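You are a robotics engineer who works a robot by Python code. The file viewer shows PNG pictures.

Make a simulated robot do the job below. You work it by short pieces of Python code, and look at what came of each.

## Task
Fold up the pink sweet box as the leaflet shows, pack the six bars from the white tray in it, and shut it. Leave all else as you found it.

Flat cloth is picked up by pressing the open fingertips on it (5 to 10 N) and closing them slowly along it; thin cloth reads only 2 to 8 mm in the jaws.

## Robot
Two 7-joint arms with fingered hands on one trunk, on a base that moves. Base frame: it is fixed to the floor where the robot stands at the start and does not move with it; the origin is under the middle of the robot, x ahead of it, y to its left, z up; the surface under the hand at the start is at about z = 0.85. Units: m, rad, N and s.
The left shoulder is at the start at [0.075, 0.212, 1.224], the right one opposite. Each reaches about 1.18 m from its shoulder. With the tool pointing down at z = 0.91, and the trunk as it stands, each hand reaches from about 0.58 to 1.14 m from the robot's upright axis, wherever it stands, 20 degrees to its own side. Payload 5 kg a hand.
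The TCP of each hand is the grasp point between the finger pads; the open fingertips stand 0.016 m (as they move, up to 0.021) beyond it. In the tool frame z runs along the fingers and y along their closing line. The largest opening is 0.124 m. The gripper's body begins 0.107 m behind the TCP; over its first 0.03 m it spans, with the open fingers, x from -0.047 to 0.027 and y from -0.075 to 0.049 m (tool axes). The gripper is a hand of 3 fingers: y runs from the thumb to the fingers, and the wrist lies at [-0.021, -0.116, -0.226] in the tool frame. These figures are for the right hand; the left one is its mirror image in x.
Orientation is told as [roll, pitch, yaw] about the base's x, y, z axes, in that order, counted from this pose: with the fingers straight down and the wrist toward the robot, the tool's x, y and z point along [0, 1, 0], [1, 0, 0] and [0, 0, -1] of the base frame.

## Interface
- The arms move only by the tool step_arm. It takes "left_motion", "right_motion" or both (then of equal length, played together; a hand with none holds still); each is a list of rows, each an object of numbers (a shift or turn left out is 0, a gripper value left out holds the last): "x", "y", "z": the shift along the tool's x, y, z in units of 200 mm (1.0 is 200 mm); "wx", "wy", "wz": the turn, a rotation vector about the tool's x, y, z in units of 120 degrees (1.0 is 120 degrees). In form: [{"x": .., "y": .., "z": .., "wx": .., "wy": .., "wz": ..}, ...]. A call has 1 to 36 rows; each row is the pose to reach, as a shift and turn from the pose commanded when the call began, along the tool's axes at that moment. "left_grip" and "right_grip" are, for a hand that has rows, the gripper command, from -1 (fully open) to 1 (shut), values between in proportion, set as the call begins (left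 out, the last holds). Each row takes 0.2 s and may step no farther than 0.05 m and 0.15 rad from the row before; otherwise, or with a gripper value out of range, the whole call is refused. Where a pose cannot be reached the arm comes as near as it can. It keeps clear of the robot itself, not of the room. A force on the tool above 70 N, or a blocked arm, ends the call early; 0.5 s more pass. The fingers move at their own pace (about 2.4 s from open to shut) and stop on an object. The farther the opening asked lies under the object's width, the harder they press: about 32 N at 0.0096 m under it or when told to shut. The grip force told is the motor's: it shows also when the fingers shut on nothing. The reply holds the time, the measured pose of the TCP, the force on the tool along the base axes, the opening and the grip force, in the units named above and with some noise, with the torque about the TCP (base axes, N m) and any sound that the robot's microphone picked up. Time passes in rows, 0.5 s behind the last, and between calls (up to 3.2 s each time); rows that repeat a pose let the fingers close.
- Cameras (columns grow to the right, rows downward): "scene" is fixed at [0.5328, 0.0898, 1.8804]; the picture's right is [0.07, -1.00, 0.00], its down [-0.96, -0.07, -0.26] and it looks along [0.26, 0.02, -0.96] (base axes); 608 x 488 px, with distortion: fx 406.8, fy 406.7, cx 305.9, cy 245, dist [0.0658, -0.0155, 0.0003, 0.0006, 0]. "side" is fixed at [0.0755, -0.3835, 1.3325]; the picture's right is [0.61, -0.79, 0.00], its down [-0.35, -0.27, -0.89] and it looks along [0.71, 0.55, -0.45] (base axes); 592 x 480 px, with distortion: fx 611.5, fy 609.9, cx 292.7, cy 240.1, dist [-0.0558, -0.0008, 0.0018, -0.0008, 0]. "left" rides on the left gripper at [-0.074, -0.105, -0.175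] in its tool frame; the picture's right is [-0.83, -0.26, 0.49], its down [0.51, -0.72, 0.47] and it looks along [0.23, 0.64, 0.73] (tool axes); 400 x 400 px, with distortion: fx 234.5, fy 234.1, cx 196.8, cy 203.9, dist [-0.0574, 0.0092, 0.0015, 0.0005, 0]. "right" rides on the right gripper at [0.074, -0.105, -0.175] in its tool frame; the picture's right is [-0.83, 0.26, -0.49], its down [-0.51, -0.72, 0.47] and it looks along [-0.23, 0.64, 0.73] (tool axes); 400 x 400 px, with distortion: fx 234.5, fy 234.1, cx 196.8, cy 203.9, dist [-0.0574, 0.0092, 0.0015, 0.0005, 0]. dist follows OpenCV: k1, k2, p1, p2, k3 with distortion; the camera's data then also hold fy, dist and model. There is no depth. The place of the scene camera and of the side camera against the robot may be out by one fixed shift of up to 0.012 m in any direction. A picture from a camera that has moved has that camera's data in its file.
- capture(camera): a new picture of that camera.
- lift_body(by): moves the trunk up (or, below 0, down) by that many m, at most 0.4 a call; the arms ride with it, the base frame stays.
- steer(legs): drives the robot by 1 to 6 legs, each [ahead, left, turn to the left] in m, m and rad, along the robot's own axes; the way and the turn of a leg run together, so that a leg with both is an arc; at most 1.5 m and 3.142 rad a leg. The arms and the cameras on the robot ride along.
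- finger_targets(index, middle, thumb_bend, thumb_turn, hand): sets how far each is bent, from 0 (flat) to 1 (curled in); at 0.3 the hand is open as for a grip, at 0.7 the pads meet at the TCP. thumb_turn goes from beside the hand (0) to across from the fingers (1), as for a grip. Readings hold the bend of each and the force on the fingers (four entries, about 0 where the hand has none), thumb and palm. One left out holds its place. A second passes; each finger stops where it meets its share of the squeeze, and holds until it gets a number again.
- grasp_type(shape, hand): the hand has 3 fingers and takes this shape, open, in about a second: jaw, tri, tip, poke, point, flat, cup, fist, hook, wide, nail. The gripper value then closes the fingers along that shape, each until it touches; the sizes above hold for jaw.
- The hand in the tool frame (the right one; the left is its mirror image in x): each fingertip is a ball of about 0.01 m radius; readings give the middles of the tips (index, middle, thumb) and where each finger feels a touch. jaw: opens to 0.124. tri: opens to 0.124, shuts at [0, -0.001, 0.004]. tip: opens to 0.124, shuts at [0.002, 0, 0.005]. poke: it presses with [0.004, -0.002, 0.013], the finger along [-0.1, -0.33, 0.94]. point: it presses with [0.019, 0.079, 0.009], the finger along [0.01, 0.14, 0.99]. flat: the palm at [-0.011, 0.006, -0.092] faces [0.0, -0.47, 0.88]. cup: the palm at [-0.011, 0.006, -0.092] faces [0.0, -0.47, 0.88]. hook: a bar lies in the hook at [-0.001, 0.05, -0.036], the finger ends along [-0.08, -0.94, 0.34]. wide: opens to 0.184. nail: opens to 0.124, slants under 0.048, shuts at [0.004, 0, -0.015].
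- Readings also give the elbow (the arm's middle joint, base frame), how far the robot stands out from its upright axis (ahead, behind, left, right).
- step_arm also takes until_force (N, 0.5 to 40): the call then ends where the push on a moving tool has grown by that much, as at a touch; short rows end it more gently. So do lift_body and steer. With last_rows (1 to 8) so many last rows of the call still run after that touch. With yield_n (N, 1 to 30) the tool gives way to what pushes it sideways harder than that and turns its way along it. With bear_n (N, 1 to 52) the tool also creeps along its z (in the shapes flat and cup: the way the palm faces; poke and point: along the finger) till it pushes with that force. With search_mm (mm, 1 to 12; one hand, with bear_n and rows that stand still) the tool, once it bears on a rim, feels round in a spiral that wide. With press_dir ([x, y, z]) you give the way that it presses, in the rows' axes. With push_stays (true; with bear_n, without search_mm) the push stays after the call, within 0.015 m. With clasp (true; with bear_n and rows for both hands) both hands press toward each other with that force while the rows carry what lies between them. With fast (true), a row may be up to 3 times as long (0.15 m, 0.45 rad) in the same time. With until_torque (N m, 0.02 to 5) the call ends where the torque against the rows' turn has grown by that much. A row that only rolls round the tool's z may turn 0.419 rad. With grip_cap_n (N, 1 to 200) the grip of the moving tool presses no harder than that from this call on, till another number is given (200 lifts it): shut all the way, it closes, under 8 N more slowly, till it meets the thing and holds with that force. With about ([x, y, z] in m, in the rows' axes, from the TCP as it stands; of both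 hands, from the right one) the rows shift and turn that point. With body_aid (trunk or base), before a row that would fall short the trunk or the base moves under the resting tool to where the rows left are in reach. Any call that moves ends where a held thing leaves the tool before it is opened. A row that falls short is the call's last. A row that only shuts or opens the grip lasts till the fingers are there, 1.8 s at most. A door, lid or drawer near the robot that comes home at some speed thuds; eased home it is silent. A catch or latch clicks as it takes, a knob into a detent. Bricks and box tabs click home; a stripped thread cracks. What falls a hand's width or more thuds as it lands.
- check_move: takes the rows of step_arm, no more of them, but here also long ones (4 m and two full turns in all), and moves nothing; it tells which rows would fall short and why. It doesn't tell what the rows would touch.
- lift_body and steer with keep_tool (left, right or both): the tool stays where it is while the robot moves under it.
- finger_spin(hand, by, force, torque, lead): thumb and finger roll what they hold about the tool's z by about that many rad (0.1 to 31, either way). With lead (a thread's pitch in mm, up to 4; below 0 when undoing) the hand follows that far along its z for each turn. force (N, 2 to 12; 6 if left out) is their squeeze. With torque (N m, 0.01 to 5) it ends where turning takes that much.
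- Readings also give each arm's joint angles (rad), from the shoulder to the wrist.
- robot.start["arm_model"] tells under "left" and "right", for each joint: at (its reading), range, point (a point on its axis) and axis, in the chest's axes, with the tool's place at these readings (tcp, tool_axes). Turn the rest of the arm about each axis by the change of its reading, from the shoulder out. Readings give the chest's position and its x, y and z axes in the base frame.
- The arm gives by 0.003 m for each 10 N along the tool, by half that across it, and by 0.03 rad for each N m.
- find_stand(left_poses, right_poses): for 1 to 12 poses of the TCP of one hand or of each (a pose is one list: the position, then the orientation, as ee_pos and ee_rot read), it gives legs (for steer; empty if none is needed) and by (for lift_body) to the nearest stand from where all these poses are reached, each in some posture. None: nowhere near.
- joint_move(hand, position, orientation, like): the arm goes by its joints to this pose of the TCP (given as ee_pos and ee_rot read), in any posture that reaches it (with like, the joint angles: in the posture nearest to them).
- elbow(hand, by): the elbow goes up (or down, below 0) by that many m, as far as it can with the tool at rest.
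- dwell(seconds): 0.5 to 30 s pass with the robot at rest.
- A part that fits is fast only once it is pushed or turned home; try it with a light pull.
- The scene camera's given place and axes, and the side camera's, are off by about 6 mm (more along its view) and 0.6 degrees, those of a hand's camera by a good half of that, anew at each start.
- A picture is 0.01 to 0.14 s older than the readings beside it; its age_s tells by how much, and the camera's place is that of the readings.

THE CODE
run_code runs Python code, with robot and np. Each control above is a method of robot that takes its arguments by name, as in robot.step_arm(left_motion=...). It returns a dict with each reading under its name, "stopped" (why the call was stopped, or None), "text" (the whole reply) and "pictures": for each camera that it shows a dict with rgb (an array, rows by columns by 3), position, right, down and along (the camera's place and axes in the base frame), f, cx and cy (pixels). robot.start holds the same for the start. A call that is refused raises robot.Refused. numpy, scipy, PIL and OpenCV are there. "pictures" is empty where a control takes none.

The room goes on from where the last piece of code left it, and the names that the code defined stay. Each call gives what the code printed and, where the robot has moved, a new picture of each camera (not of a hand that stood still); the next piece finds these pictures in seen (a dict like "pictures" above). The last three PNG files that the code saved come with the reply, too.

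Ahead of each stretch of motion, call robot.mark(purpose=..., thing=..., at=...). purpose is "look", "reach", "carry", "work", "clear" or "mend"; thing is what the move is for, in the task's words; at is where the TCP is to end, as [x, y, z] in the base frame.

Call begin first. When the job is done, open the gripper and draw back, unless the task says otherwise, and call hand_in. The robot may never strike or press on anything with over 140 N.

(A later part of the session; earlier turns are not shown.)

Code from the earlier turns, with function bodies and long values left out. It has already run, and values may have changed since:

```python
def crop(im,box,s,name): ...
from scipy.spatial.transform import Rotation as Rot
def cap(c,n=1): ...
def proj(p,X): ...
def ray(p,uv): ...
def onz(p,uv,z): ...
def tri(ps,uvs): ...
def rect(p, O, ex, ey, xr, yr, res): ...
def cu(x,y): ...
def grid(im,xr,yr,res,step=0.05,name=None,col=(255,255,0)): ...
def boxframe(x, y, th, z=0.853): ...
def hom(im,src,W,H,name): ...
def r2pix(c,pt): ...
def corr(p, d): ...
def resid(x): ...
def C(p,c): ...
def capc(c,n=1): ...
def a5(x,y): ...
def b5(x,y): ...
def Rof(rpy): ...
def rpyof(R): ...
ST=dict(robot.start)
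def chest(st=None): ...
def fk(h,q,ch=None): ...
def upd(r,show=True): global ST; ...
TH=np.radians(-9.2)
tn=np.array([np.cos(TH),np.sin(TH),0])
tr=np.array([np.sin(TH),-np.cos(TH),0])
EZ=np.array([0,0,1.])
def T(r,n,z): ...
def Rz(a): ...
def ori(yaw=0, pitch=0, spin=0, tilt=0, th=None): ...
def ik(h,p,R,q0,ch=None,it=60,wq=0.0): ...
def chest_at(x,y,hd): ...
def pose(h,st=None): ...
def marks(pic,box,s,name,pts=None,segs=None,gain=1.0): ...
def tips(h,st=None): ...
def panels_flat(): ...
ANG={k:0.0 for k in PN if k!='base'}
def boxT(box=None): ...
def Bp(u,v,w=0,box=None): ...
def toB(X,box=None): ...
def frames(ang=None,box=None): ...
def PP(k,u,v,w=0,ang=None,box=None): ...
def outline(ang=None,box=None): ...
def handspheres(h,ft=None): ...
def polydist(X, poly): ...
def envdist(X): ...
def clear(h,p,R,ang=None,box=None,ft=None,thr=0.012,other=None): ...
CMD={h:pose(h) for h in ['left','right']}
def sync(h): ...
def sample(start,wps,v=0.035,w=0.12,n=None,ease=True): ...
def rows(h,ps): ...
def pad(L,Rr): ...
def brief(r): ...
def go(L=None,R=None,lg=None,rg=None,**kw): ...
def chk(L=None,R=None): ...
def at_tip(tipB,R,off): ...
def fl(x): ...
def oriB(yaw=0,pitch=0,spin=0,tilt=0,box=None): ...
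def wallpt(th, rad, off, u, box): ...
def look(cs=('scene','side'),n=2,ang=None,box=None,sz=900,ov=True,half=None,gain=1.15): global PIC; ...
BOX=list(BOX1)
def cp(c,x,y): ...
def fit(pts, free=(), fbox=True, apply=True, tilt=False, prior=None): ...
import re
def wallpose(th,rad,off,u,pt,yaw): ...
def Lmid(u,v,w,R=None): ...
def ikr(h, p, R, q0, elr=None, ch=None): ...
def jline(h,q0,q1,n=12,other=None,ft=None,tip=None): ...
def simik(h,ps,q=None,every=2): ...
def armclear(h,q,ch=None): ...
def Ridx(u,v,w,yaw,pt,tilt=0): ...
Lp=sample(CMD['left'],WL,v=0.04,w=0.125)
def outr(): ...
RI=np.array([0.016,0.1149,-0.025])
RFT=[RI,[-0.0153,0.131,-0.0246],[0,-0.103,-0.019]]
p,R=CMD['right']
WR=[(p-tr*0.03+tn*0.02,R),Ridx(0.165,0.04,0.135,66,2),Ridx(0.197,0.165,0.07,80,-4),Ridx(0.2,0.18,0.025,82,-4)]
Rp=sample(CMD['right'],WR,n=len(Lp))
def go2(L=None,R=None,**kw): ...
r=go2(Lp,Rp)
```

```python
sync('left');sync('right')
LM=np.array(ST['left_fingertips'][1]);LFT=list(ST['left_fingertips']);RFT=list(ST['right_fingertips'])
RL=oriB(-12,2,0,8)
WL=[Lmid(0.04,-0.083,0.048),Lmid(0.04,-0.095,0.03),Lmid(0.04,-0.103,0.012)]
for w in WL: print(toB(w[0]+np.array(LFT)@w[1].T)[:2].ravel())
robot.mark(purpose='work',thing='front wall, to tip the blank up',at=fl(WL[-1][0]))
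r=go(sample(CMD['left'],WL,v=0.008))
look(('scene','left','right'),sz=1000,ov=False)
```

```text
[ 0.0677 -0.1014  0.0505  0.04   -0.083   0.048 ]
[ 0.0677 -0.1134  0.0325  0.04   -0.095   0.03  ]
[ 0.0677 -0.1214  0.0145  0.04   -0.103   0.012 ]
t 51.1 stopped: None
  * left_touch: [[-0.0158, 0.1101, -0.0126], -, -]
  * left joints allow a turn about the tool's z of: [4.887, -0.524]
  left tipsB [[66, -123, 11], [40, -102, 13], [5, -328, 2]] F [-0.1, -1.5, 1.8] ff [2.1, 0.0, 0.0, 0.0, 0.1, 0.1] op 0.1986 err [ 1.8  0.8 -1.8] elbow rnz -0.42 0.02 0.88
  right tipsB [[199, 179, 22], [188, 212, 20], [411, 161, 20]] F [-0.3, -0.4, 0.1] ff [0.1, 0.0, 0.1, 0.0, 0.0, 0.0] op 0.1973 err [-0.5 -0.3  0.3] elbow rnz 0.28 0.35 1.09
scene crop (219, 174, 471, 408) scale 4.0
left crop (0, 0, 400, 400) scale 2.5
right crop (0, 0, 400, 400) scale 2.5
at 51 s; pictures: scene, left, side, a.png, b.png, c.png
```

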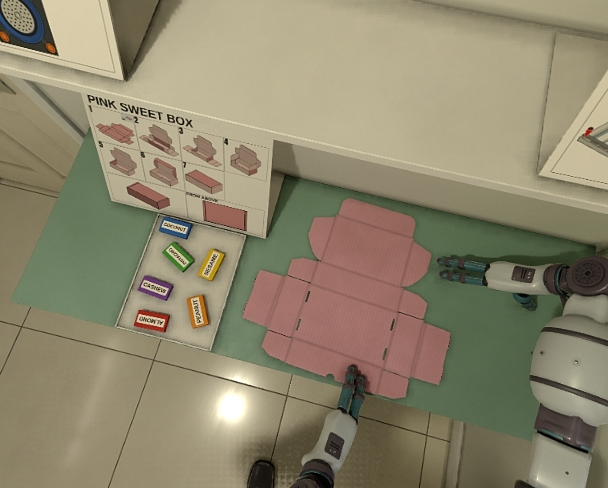

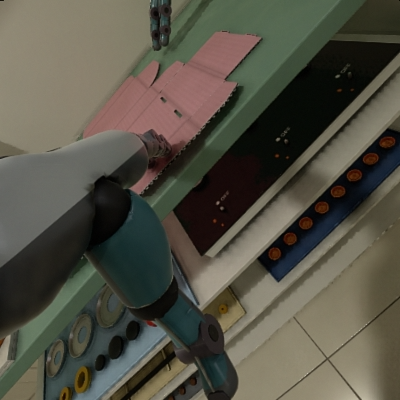

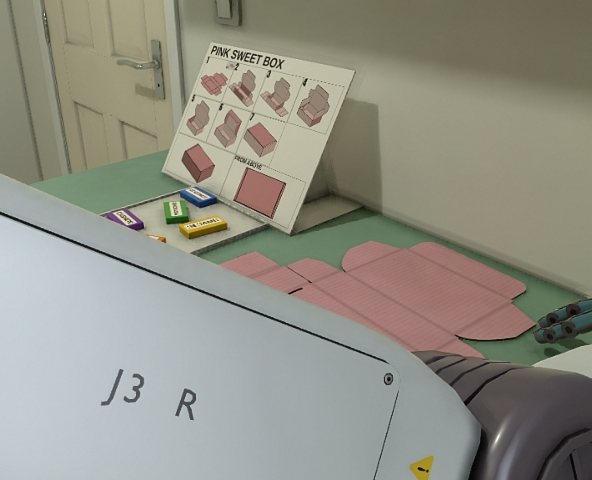

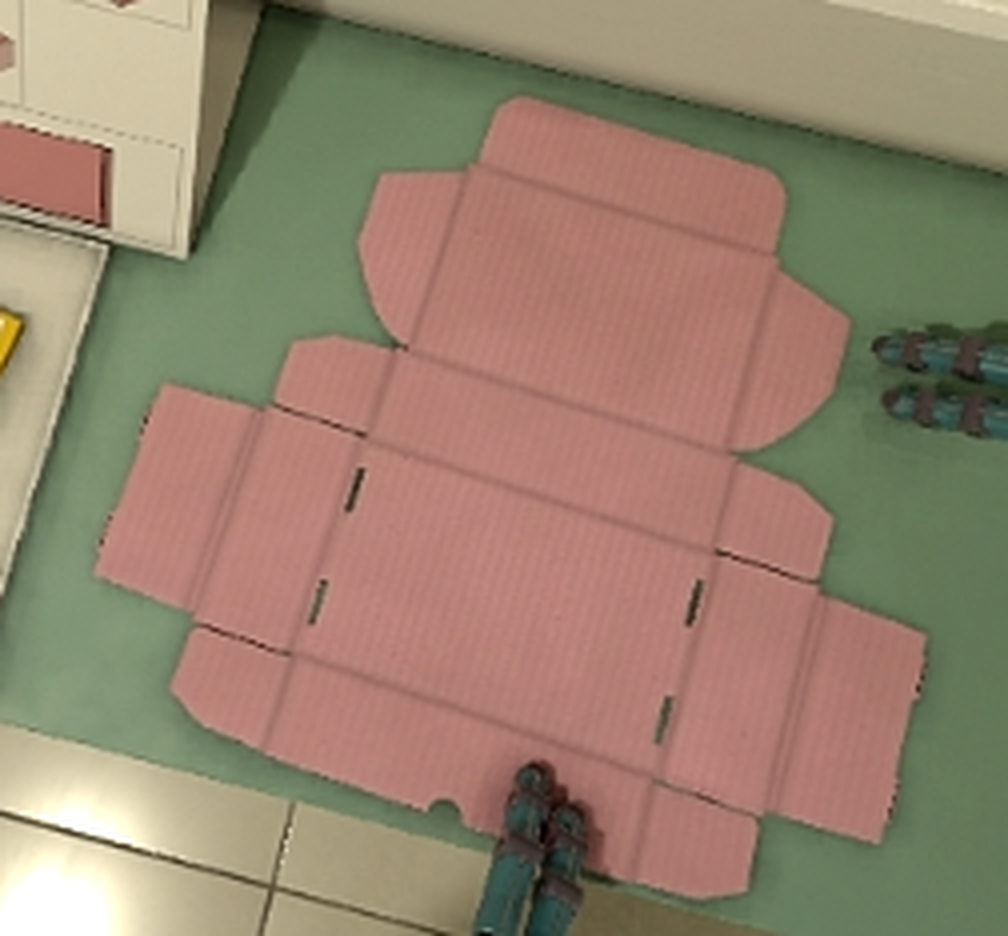

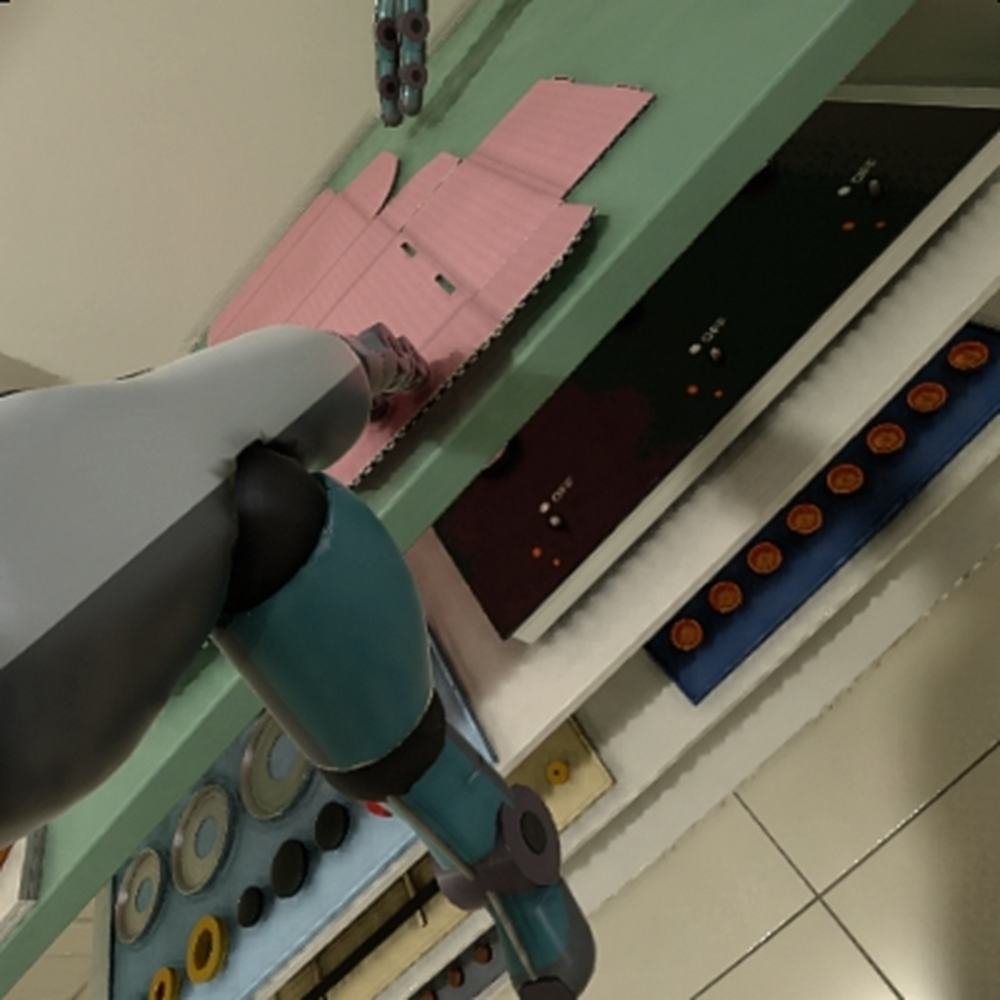

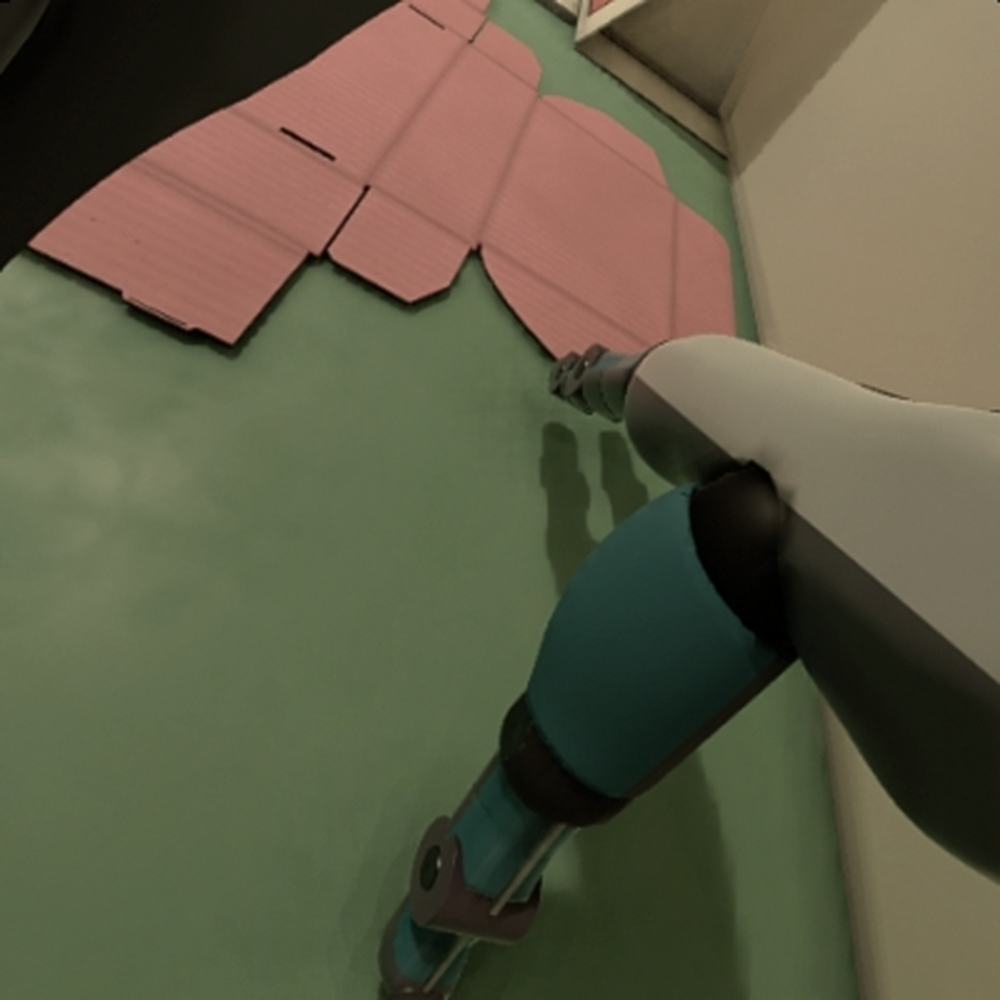

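```python
ANG['front']=3
b,a=fit([('scene','innerL',-.248,.0633,164,383),('scene','innerL',-.248,-.0633,95,574),('scene','innerR',.248,.0633,927,635),('scene','innerR',.248,-.0633,881,843),('scene','dustR',.1596,.2425,851,320),('scene','dustL',-.1596,.2425,381,173),('scene','earFR',.1784,-.1147,747,890),('scene','earFL',-.1784,-.1147,171,690)],free=())
ANG['front']=38
LI=np.array(ST['left_fingertips'][0]);LFT=list(ST['left_fingertips'])
def Lidx(u,v,w,R): return at_tip(Bp(u,v,w),R,LI),R
RL=oriB(-22,-3,0,10)
c0=np.array([BOX[0],BOX[1],0]);dn=0.516-c0@tn;print(dn)
sync('left')
a1=Lidx(0.04,-0.085,0.035,oriB(-16,0,0,9));a2=Lidx(0.0,-0.06,0.025,RL);a3=Lidx(-0.008,-0.063,0.0115,RL);a4=(a3[0]+tn*(dn-0.004),RL)
print(toB(a3[0]+np.array(LFT)@RL.T),clear('left',*a3,ft=LFT))
Lp=sample(CMD['left'],[a1,a2,a3],v=0.02)+sample(a3,[a4],v=0.014)
c=c0+tn*dn;BOX2=[c[0],c[1],TH-0.02,BOX[3]]
Rr=oriB(82,-4,box=BOX2);wr=(at_tip(Bp(0.2,0.175,0.022,BOX2),Rr,RI),Rr)
Rp=[CMD['right']]*(len(Lp)-9)+sample(CMD['right'],[wr],n=9)
print(len(Lp));chk(Lp,Rp);simik('left',Lp,every=4);simik('right',Rp,every=20)
```

```text
box r -0.0859 n 0.6168 yaw -4.5 [0.8523] {} res [ 0.2  0.1 -0.  -0.1 -0.2 -0.4 -0.2 -0.2  0.2 -0.   0.2  0.2 -0.6  0.1  0.2  0.3]
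-0.10078937684386968
[[-0.008  -0.063   0.0115]
 [-0.0302 -0.0378  0.0135]
 [-0.1    -0.2551  0.0237]] {'index-table': 3.8, 'middle-table': 5.8, 'index-base': 1.5, 'middle-base': 3.5, 'index-front': 3.0}
18
every row is in reach
left fingertips at the last pose, as now bent (base frame): [[0.466, 0.023, 0.871], [0.489, 0.041, 0.866], [0.293, 0.16, 0.876]]
right fingertips at the last pose, as now bent (base frame): [[0.658, -0.226, 0.874], [0.693, -0.221, 0.872], [0.604, -0.431, 0.873]]
0 [ 0.23  0.23 -0.82  2.25 -0.29 -1.56  0.48] 0.0 el -0.42 0.03 0.89 {}
4 [ 0.34  0.3  -0.71  2.24 -0.06 -1.59  0.33] 0.0 el -0.45 0.08 0.90 {}
8 [ 0.35  0.38 -0.65  2.21  0.07 -1.53  0.26] 0.0001 el -0.49 0.08 0.91 {}
12 [ 0.27  0.4  -0.68  2.3   0.01 -1.55  0.29] 0.0 el -0.50 0.05 0.91 {}
16 [ 0.18  0.43 -0.72  2.39 -0.06 -1.56  0.32] 0.0001 el -0.51 0.01 0.91 {}
17 [ 0.17  0.43 -0.72  2.4  -0.07 -1.56  0.32] 0.0 el -0.51 0.00 0.91 {}
0 [ 1.05  0.41 -0.23  0.83  1.02 -1.6  -1.47] 0.0 el 0.27 0.35 1.09 {}
17 [ 0.78  0.5  -0.15  1.27  1.09 -1.69 -1.32] 0.0 el 0.31 0.25 1.02 {'rwall': 0.044}
at 51 s; pictures: scene, side
```

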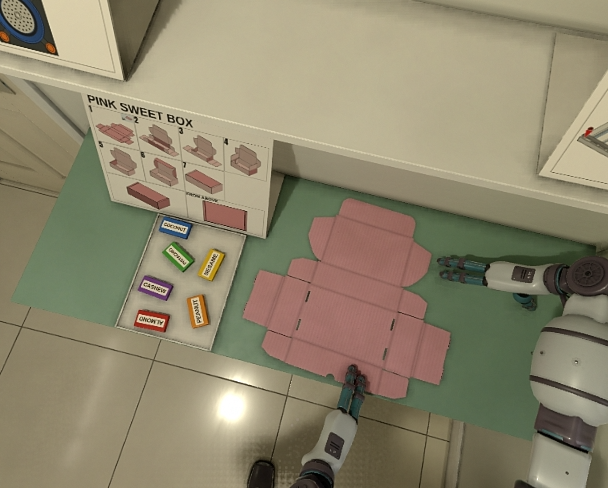

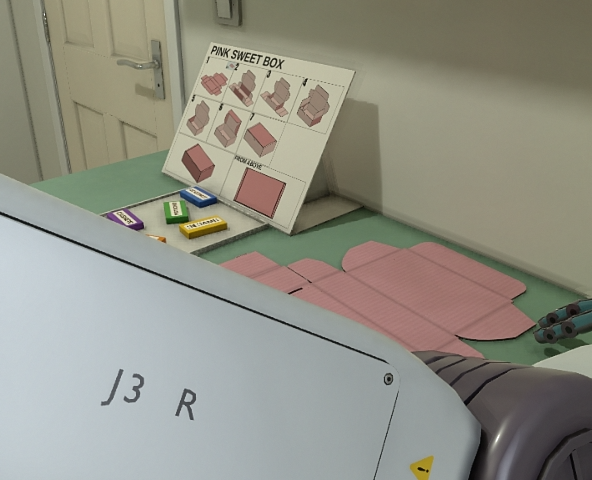

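```python
def ctips(h):
    r=robot.check_move(**{h+'_motion':[{'x':0.0}]})
    return np.array([v for k,v in r.items() if k.startswith(h+' fingertips')][0])
for h in ['left','right']:
    print(h,ctips(h),tips(h),ST[h+'_fingertips'],ST[h+'_bend'],(ctips(h)-CMD[h][0])@CMD[h][1])
```

```text
left [[ 0.497 -0.052  0.87 ]
 [ 0.517 -0.03   0.865]
 [ 0.303  0.051  0.854]] [[ 0.4909 -0.0513  0.8629]
 [ 0.5171 -0.0303  0.8651]
 [ 0.3037  0.0507  0.8546]] [[-0.0151, 0.1101, -0.0206], [0.0148, 0.1253, -0.0182], [0.0002, -0.1027, -0.0192]] [0.07, 0.04, 0.0, 1.0] [[-0.0123  0.1162 -0.0271]
 [ 0.0151  0.1251 -0.018 ]
 [ 0.0001 -0.1035 -0.0186]]
right [[ 0.758 -0.245  0.874]
 [ 0.793 -0.241  0.871]
 [ 0.698 -0.448  0.872]] [[ 0.7586 -0.245   0.874 ]
 [ 0.7935 -0.2406  0.8722]
 [ 0.6977 -0.4486  0.8719]] [[0.016, 0.1149, -0.025], [-0.0153, 0.131, -0.0246], [0.0035, -0.0966, -0.0088]] [0.01, 0.0, 0.02, 0.95] [[ 0.017   0.1142 -0.0253]
 [-0.0146  0.1301 -0.0236]
 [ 0.0038 -0.0965 -0.0092]]
at 51 s; pictures: scene, side
```

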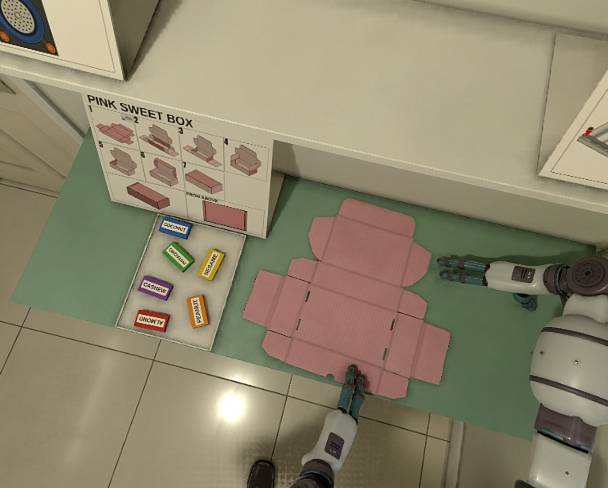

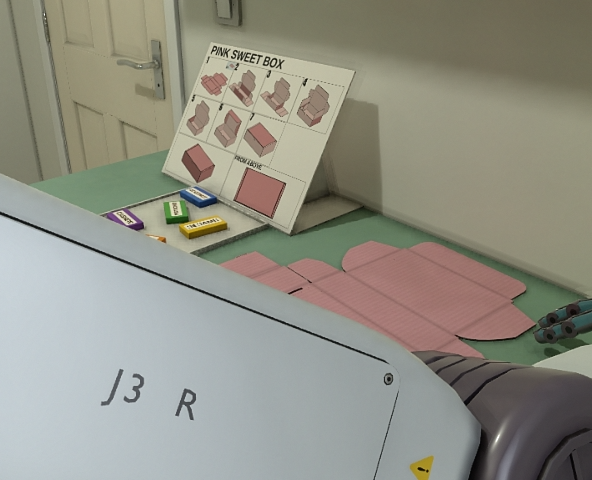

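```python
print(ST['left_shape'])
LFT=[[-0.0088,0.102,-0.0192],[0.0158,0.102,-0.0193],[0.0002,-0.1025,-0.0197]];LI=np.array(LFT[0]);LM=np.array(LFT[1])
RL=oriB(-18,12,0,4)
a1=Lidx(0.04,-0.10,0.045,oriB(-14,6,0,6));a2=Lidx(0.005,-0.06,0.03,RL);a3=Lidx(0.002,-0.062,0.012,RL);a4=(a3[0]+tn*(dn-0.004),RL)
print(toB(a3[0]+np.array(LFT)@RL.T),clear('left',*a3,ft=LFT))
Lp=sample(CMD['left'],[a1,a2,a3],v=0.018)+sample(a3,[a4],v=0.014)
Rp=[CMD['right']]*(len(Lp)-9)+sample(CMD['right'],[wr],n=9)
chk(Lp,Rp);q=simik('left',Lp,every=40)
robot.mark(purpose='work',thing='pink sweet box, drawn to the table edge',at=fl(a4[0]))
r=go2(Lp,Rp,lg=-1)
BOX=list(BOX2);print(outr(),ST['left_fingertips'])
look(('scene','left','right'),sz=1000)
```

```text
fingers
[[ 0.002  -0.062   0.012 ]
 [-0.0213 -0.0544  0.0138]
 [-0.0712 -0.2487 -0.0293]] {'index-table': 4.3, 'middle-table': 6.1, 'index-base': 2.0, 'middle-base': 3.8, 'index-front': 4.0, 'middle-front': 10.3}
every row is in reach
left fingertips at the last pose, as now bent (base frame): [[0.467, 0.006, 0.875], [0.49, 0.024, 0.87], [0.293, 0.131, 0.822]]
right fingertips at the last pose, as now bent (base frame): [[0.658, -0.226, 0.874], [0.693, -0.221, 0.872], [0.604, -0.431, 0.873]]
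0 [ 0.23  0.24 -0.82  2.25 -0.3  -1.54  0.49] 0.0002 el -0.42 0.03 0.89 {}
17 [ 0.03  0.48 -0.72  2.35 -0.23 -1.14  0.49] 0.0 el -0.53 -0.06 0.92 {}
t 55.5 stopped: None
  * left_touch: [[-0.0097, 0.0959, -0.0131], -, -]
  * left joints allow a turn about the tool's z of: [5.236, -0.698]
  * right joints allow a turn about the tool's z of: [5.061, -2.094]
  left tipsB [[9, -168, 12], [-14, -159, 13], [-64, -354, -28]] F [-0.4, 0.1, 0.5] ff [0.5, 0.1, 0.0, 0.1, 0.0, 0.1] op 0.1841 err [-0.4  1.   0.7] elbow rnz -0.53 -0.06 0.92
  right tipsB [[198, 86, 20], [185, 119, 19], [410, 80, 19]] F [0.2, 0.0, -0.6] ff [0.0, 0.0, 0.1, 0.1, 0.0, 0.0] op 0.1973 err [-0.3 -0.4 -1.4] elbow rnz 0.32 0.25 1.02
0.436 [[-0.0094, 0.1013, -0.0189], [0.0155, 0.1017, -0.0181], [0.0006, -0.103, -0.0202]]
scene crop (207, 209, 465, 460) scale 3.9
left crop (0, 0, 400, 400) scale 2.5
right crop (0, 0, 400, 400) scale 2.5
at 56 s; pictures: scene, right, left, side, a.png, b.png, c.png
```

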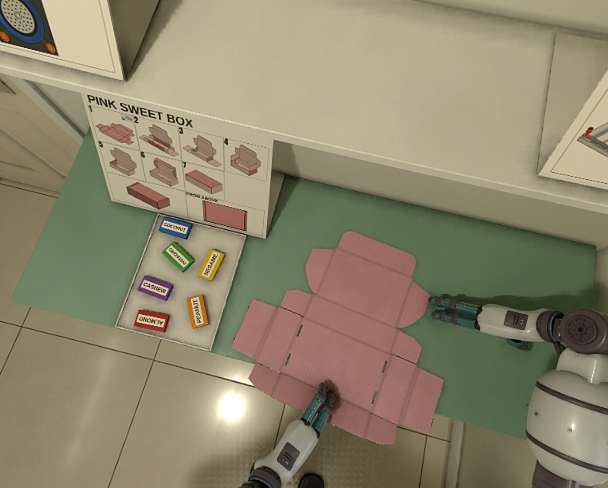

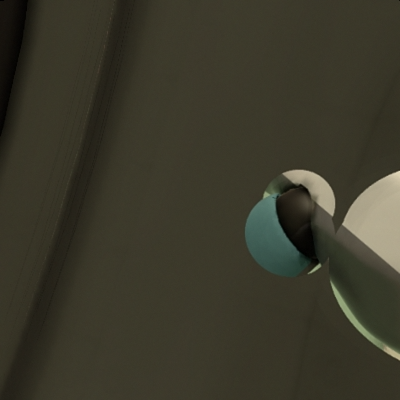

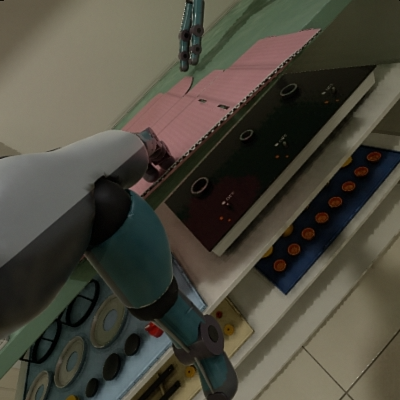

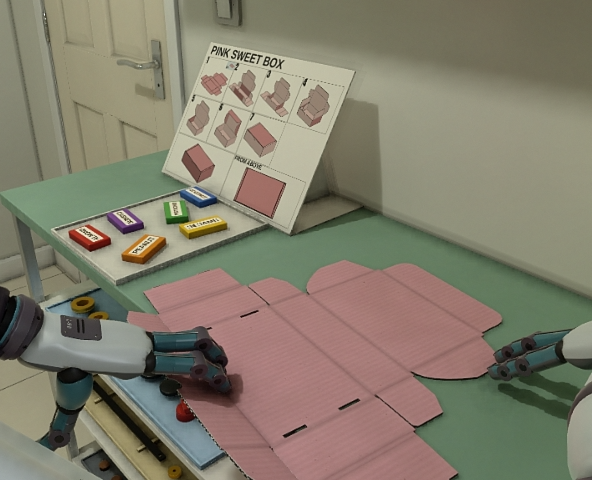

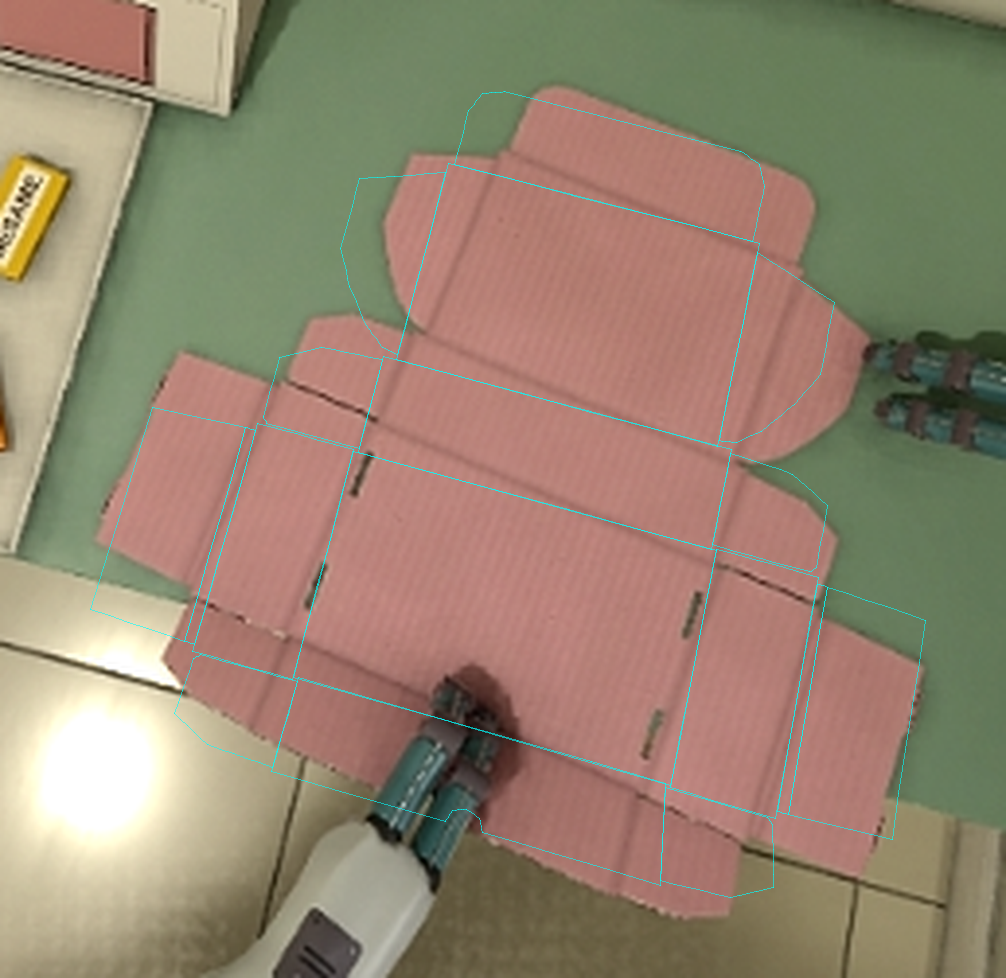

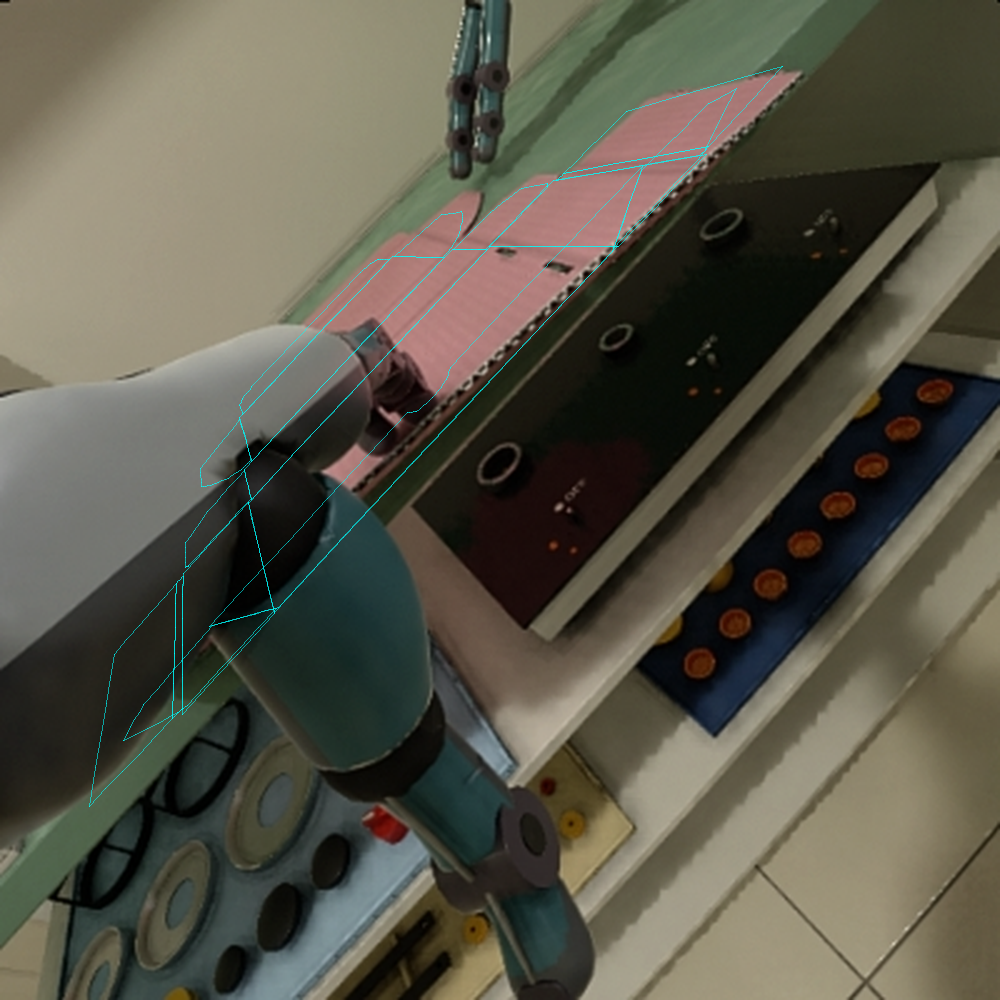

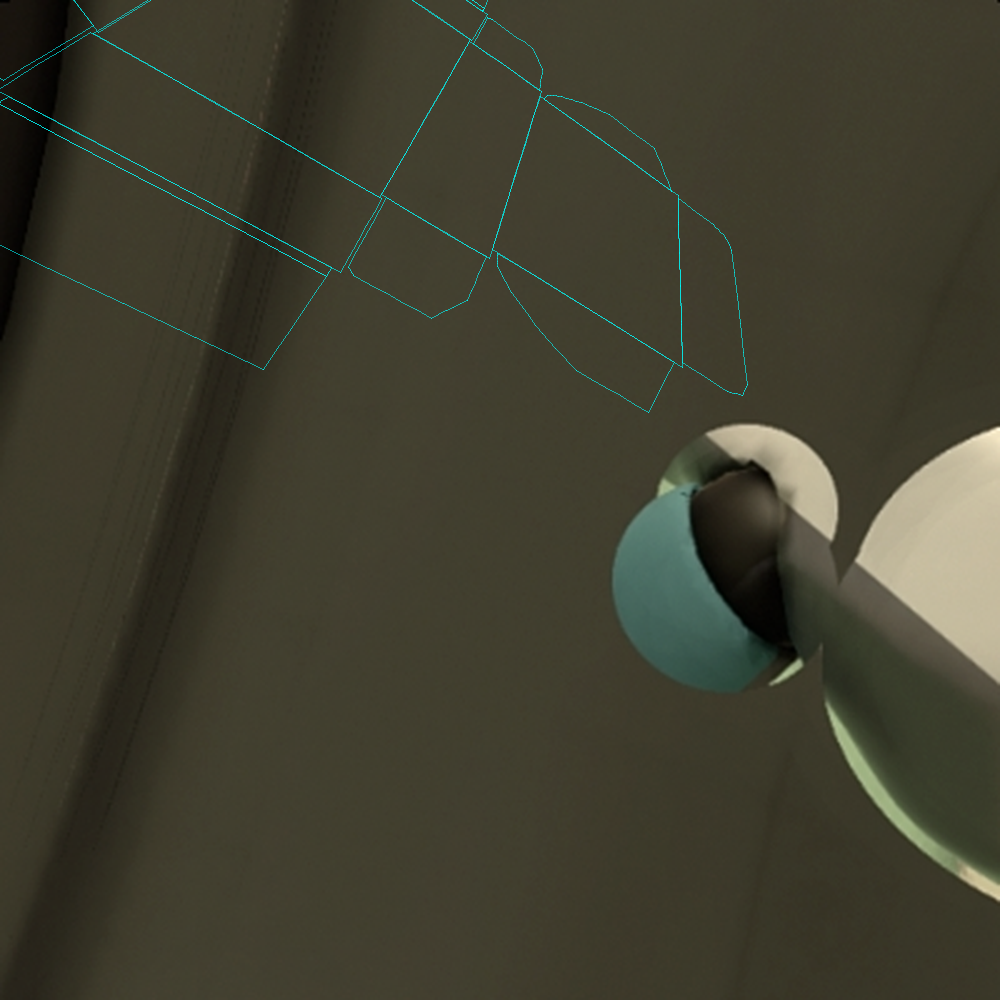

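```python
ANG['front']=30
b,a=fit([('scene','innerL',-.248,.0633,181,351),('scene','innerL',-.248,-.0633,95,541),('scene','innerR',.248,.0633,924,665),('scene','innerR',.248,-.0633,860,877),('scene','dustL',-.1596,.2425,413,154),('scene','earFR',.1784,-.1147,727,914),('scene','earFL',-.1784,-.1147,162,659),('scene','base',.1098,-.0367,652,735),('scene','base',-.1098,.0367,362,474)],free=('front',))
for u in [-0.248,-0.18,0,0.05,0.1,0.248]: print(u,0.4747-Bp(u,-0.0697)@tn)
print(toB(tips('left')),0.4747-tips('left')@tn,toB(tips('right')))
look(('side',),sz=1200)
```

```text
box r -0.0896 n 0.5228 yaw -8.7 [0.8523] {'front': 25.3} res [-0.1  0.1  0.1 -0.3 -0.3  0.2  0.1  0.2 -0.1 -0.   0.3  0.1 -0.1  0.2 -0.  -0.5  0.1 -0. ]
-0.248 -0.016884954433916743
-0.18 -0.006565242163236451
0 0.020751643259152908
0.05 0.028339666987594492
0.1 0.035927690716035965
0.248 0.05838824095222278
[[ 0.0113 -0.0729  0.0116]
 [-0.0128 -0.0666  0.0127]
 [-0.0481 -0.2647 -0.0276]] [0.0256 0.0157 0.2062] [[0.1803 0.1942 0.0204]
 [0.1647 0.2257 0.019 ]
 [0.3925 0.2038 0.0193]]
side crop (103, 237, 525, 480) scale 2.8
at 56 s; pictures: a.png
```

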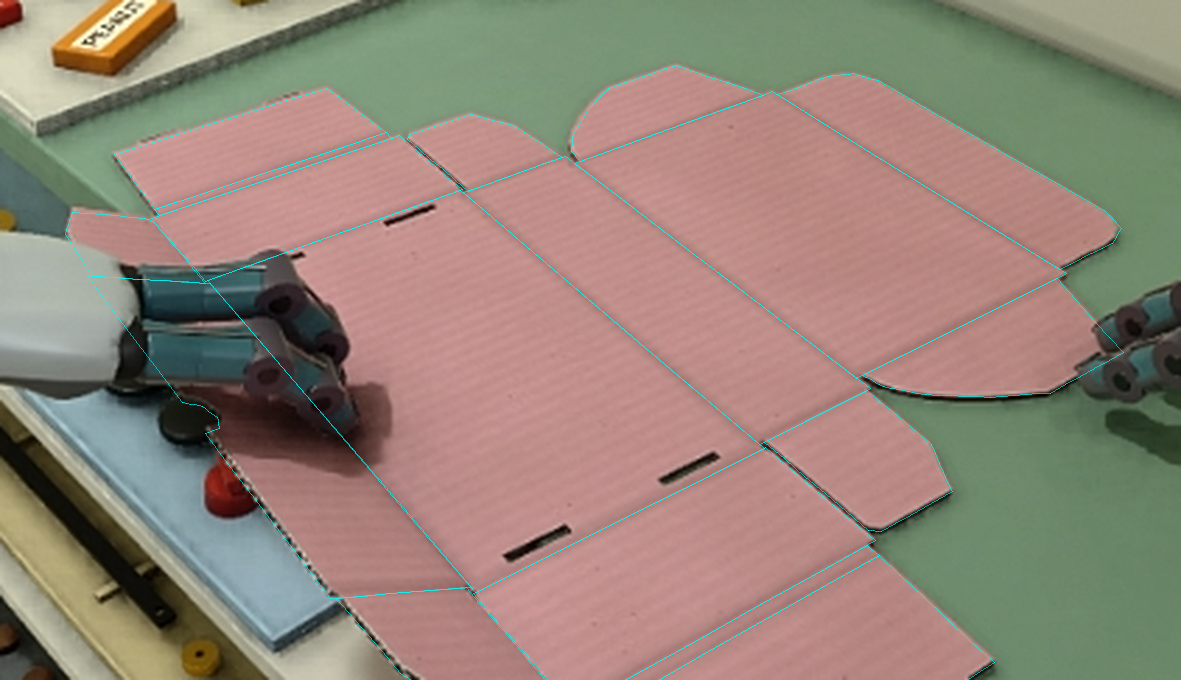

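```python
sync('left');sync('right')
RL=oriB(-14,12,0,4)
a1=Lidx(0.02,-0.072,0.018,RL);a2=Lidx(0.07,-0.077,0.017,RL);a3=Lidx(0.07,-0.077,-0.005,RL)
Lp=sample(CMD['left'],[a1,a2],v=0.02)+sample(a2,[a3],v=0.004)
p,R=CMD['right']
Rp=sample(CMD['right'],[(p+tr*0.016-tn*0.012-EZ*0.003,R)],n=4)
chk(Lp,Rp)
robot.mark(purpose='work',thing='overhanging box floor, to lever the lid up',at=fl(a3[0]))
r=go2(Lp,Rp)
print(outr())
look(('side','left','scene'),sz=1100,ov=False)
```

```text
every row is in reach
left fingertips at the last pose, as now bent (base frame): [[0.434, -0.038, 0.846], [0.448, -0.018, 0.848], [0.271, 0.077, 0.805]]
right fingertips at the last pose, as now bent (base frame): [[0.644, -0.24, 0.871], [0.679, -0.235, 0.869], [0.589, -0.445, 0.87]]
t 58.7 stopped: None
  * left_touch: [-, [0.0218, 0.1067, -0.0073], -]
  * left joints allow a turn about the tool's z of: [5.236, -0.349]
  * right joints allow a turn about the tool's z of: [5.061, -2.094]
  left tipsB [[71, -79, -6], [47, -70, -4], [10, -269, -49]] F [-0.3, 0.8, 4.0] ff [0.1, 3.5, 0.0, 0.0, 0.0, 0.1] op 0.184 err [-0.4 -0.6 -1.4] elbow rnz -0.49 -0.07 0.91
  right tipsB [[199, 183, 20], [183, 215, 18], [411, 193, 19]] F [0.4, 0.8, 0.1] ff [0.0, 0.0, 0.1, 0.0, 0.0, 0.2] op 0.1973 err [-1.4 -0.2  2.4] elbow rnz 0.33 0.24 1.02
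0.452
side crop (103, 237, 525, 480) scale 2.6
left crop (0, 0, 400, 400) scale 2.8
scene crop (208, 208, 465, 466) scale 4.3
at 59 s; pictures: scene, right, left, side, a.png, b.png, c.png
```

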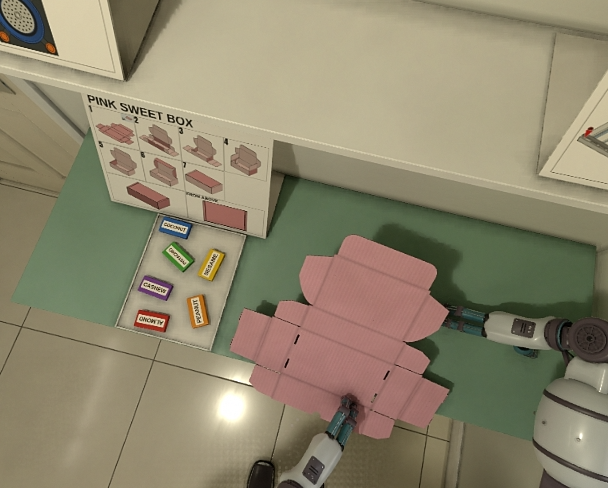

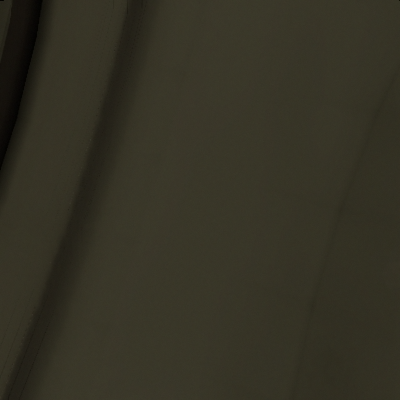

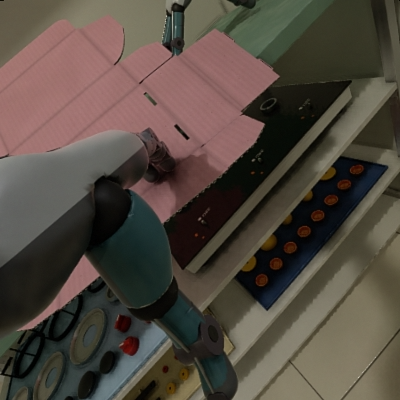

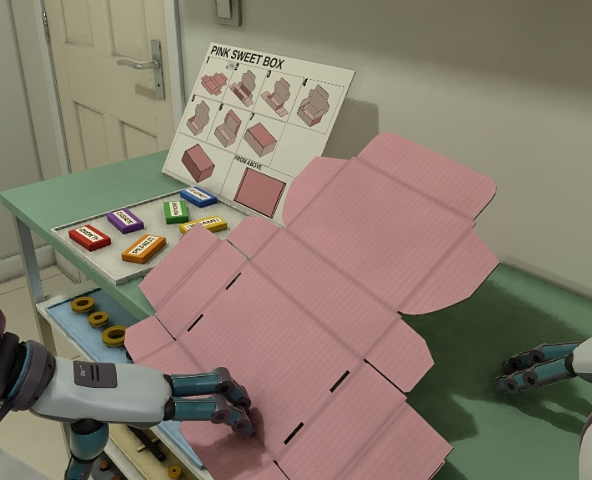

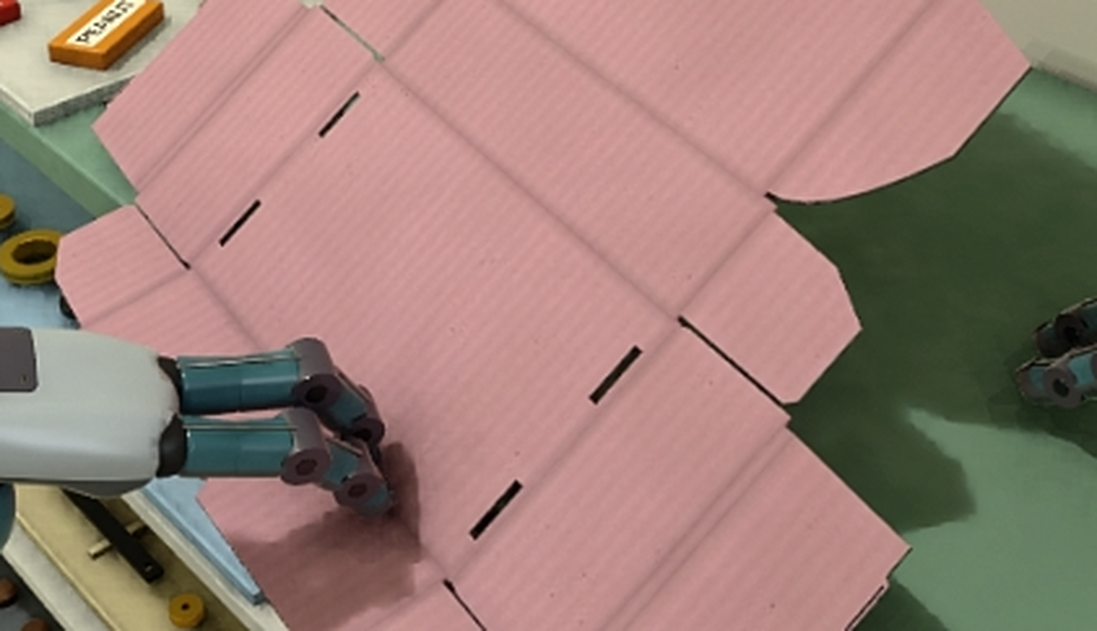

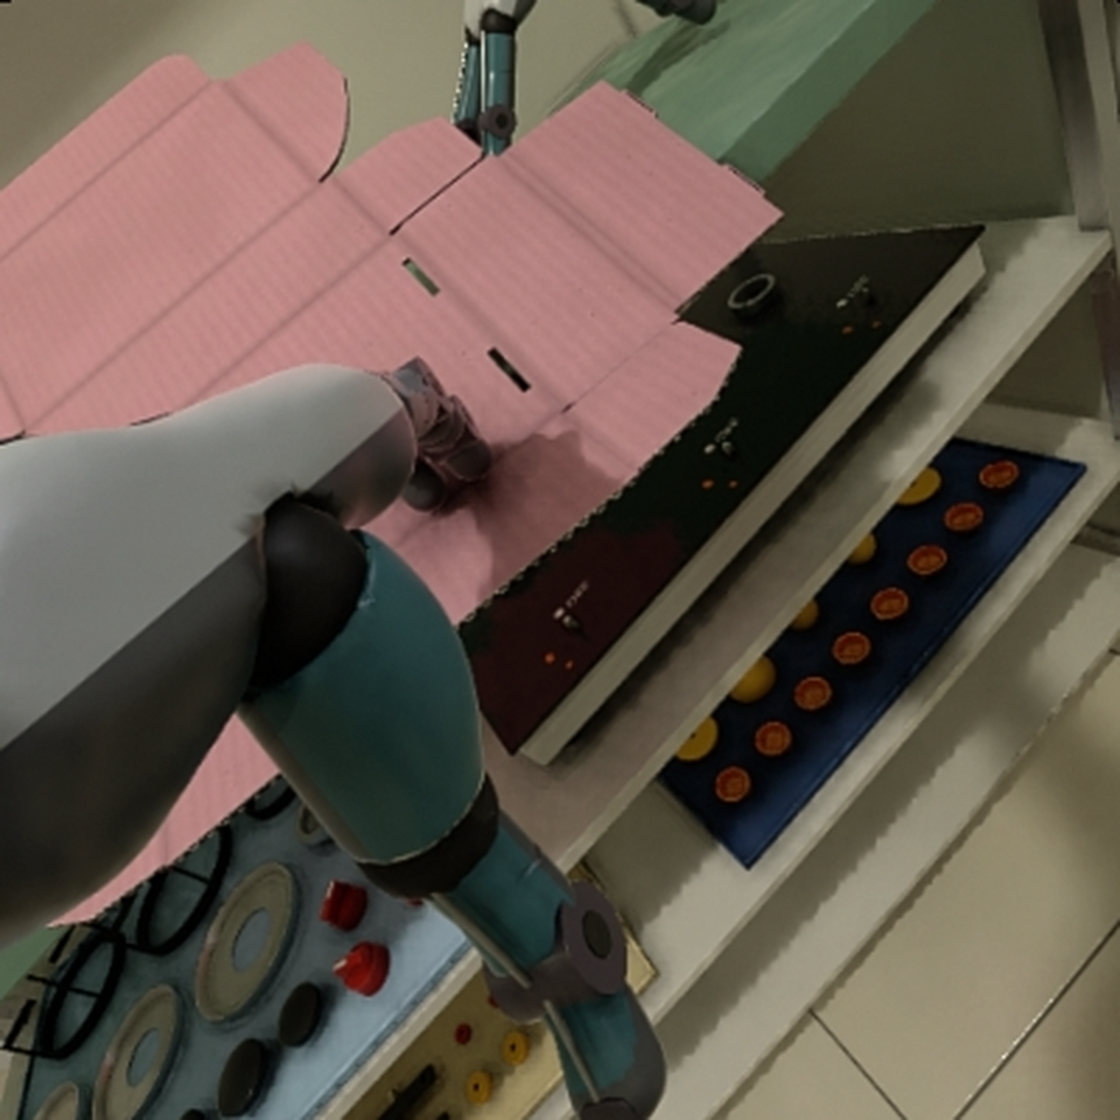

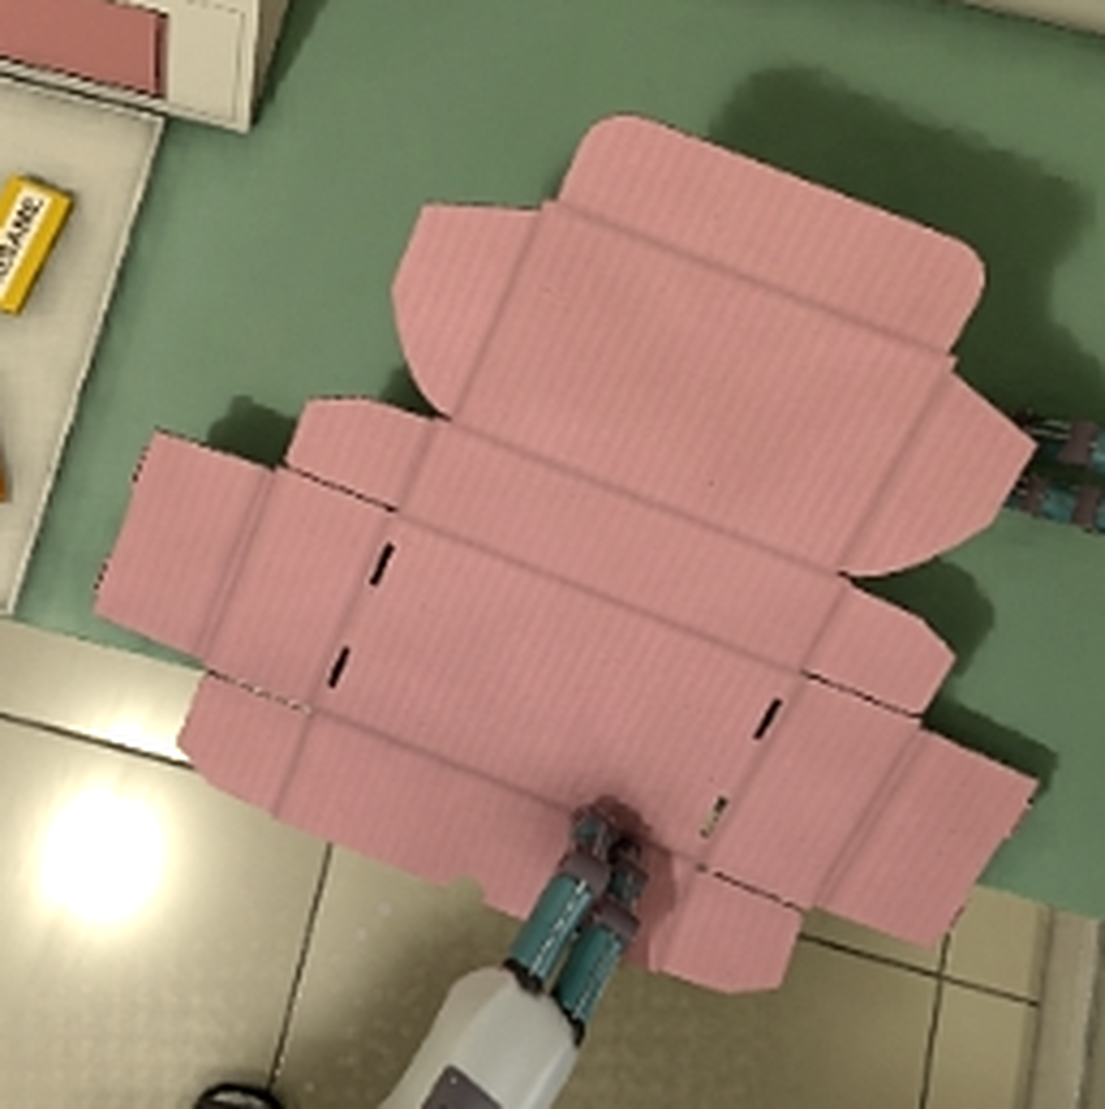

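```python
b,a=fit([('scene','innerL',-.248,.0633,156,431),('scene','innerL',-.248,-.0633,94,611),('scene','innerR',.248,.0633,1038,782),('scene','innerR',.248,-.0633,934,946),('scene','dustL',-.1596,.2425,423,205),('scene','dustR',.1596,.2425,1037,445),('scene','earBR',.1784,.1147,955,656),
('side','innerR',.248,.0633,909,548),('side','dustR',.1596,.2425,1030,66),('side','earBR',.1784,.1147,860,326),('side','innerL',-.248,-.0633,93,128),('side','base',.1098,-.0367,496,510),('side','base',-.1098,.0367,339,115)],free=('back','lid'),tilt=True,apply=False)
sync('right')
w1=Ridx(0.095,0.175,0.016,88,-4)
print(clear('right',*w1,ang=a,box=b,ft=RFT,thr=0.02))
Rp=sample(CMD['right'],[w1],v=0.025);simik('right',Rp,every=9)
```

```text
box r -0.0899 n 0.5095 yaw -8.7 [np.float64(0.8831357524582554), np.float64(0.6733689964291247), np.float64(0.09263417360007543)] {'back': -0.6, 'lid': -1.3} res [-0.3  0.1 -0.2  0.1  0.1 -0.  -0.8  0.1  0.2 -0.3  0.1 -0.3  0.2  0.4 -0.  -0.3  0.2 -0.3 -0.1  0.5 -0.2  0.1  0.2  0.1  0.2  0.1]
{'index-table': 8.3, 'middle-table': 6.8, 'thumb-table': 6.9}
0 [ 0.74  0.52 -0.14  1.31  1.1  -1.69 -1.31] 0.0001 el 0.32 0.24 1.01 {'rwall': 0.038}
5 [ 0.73  0.43 -0.19  1.4   1.03 -1.65 -1.18] 0.0 el 0.28 0.25 0.99 {}
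at 59 s; pictures: none, as the robot has not moved
```

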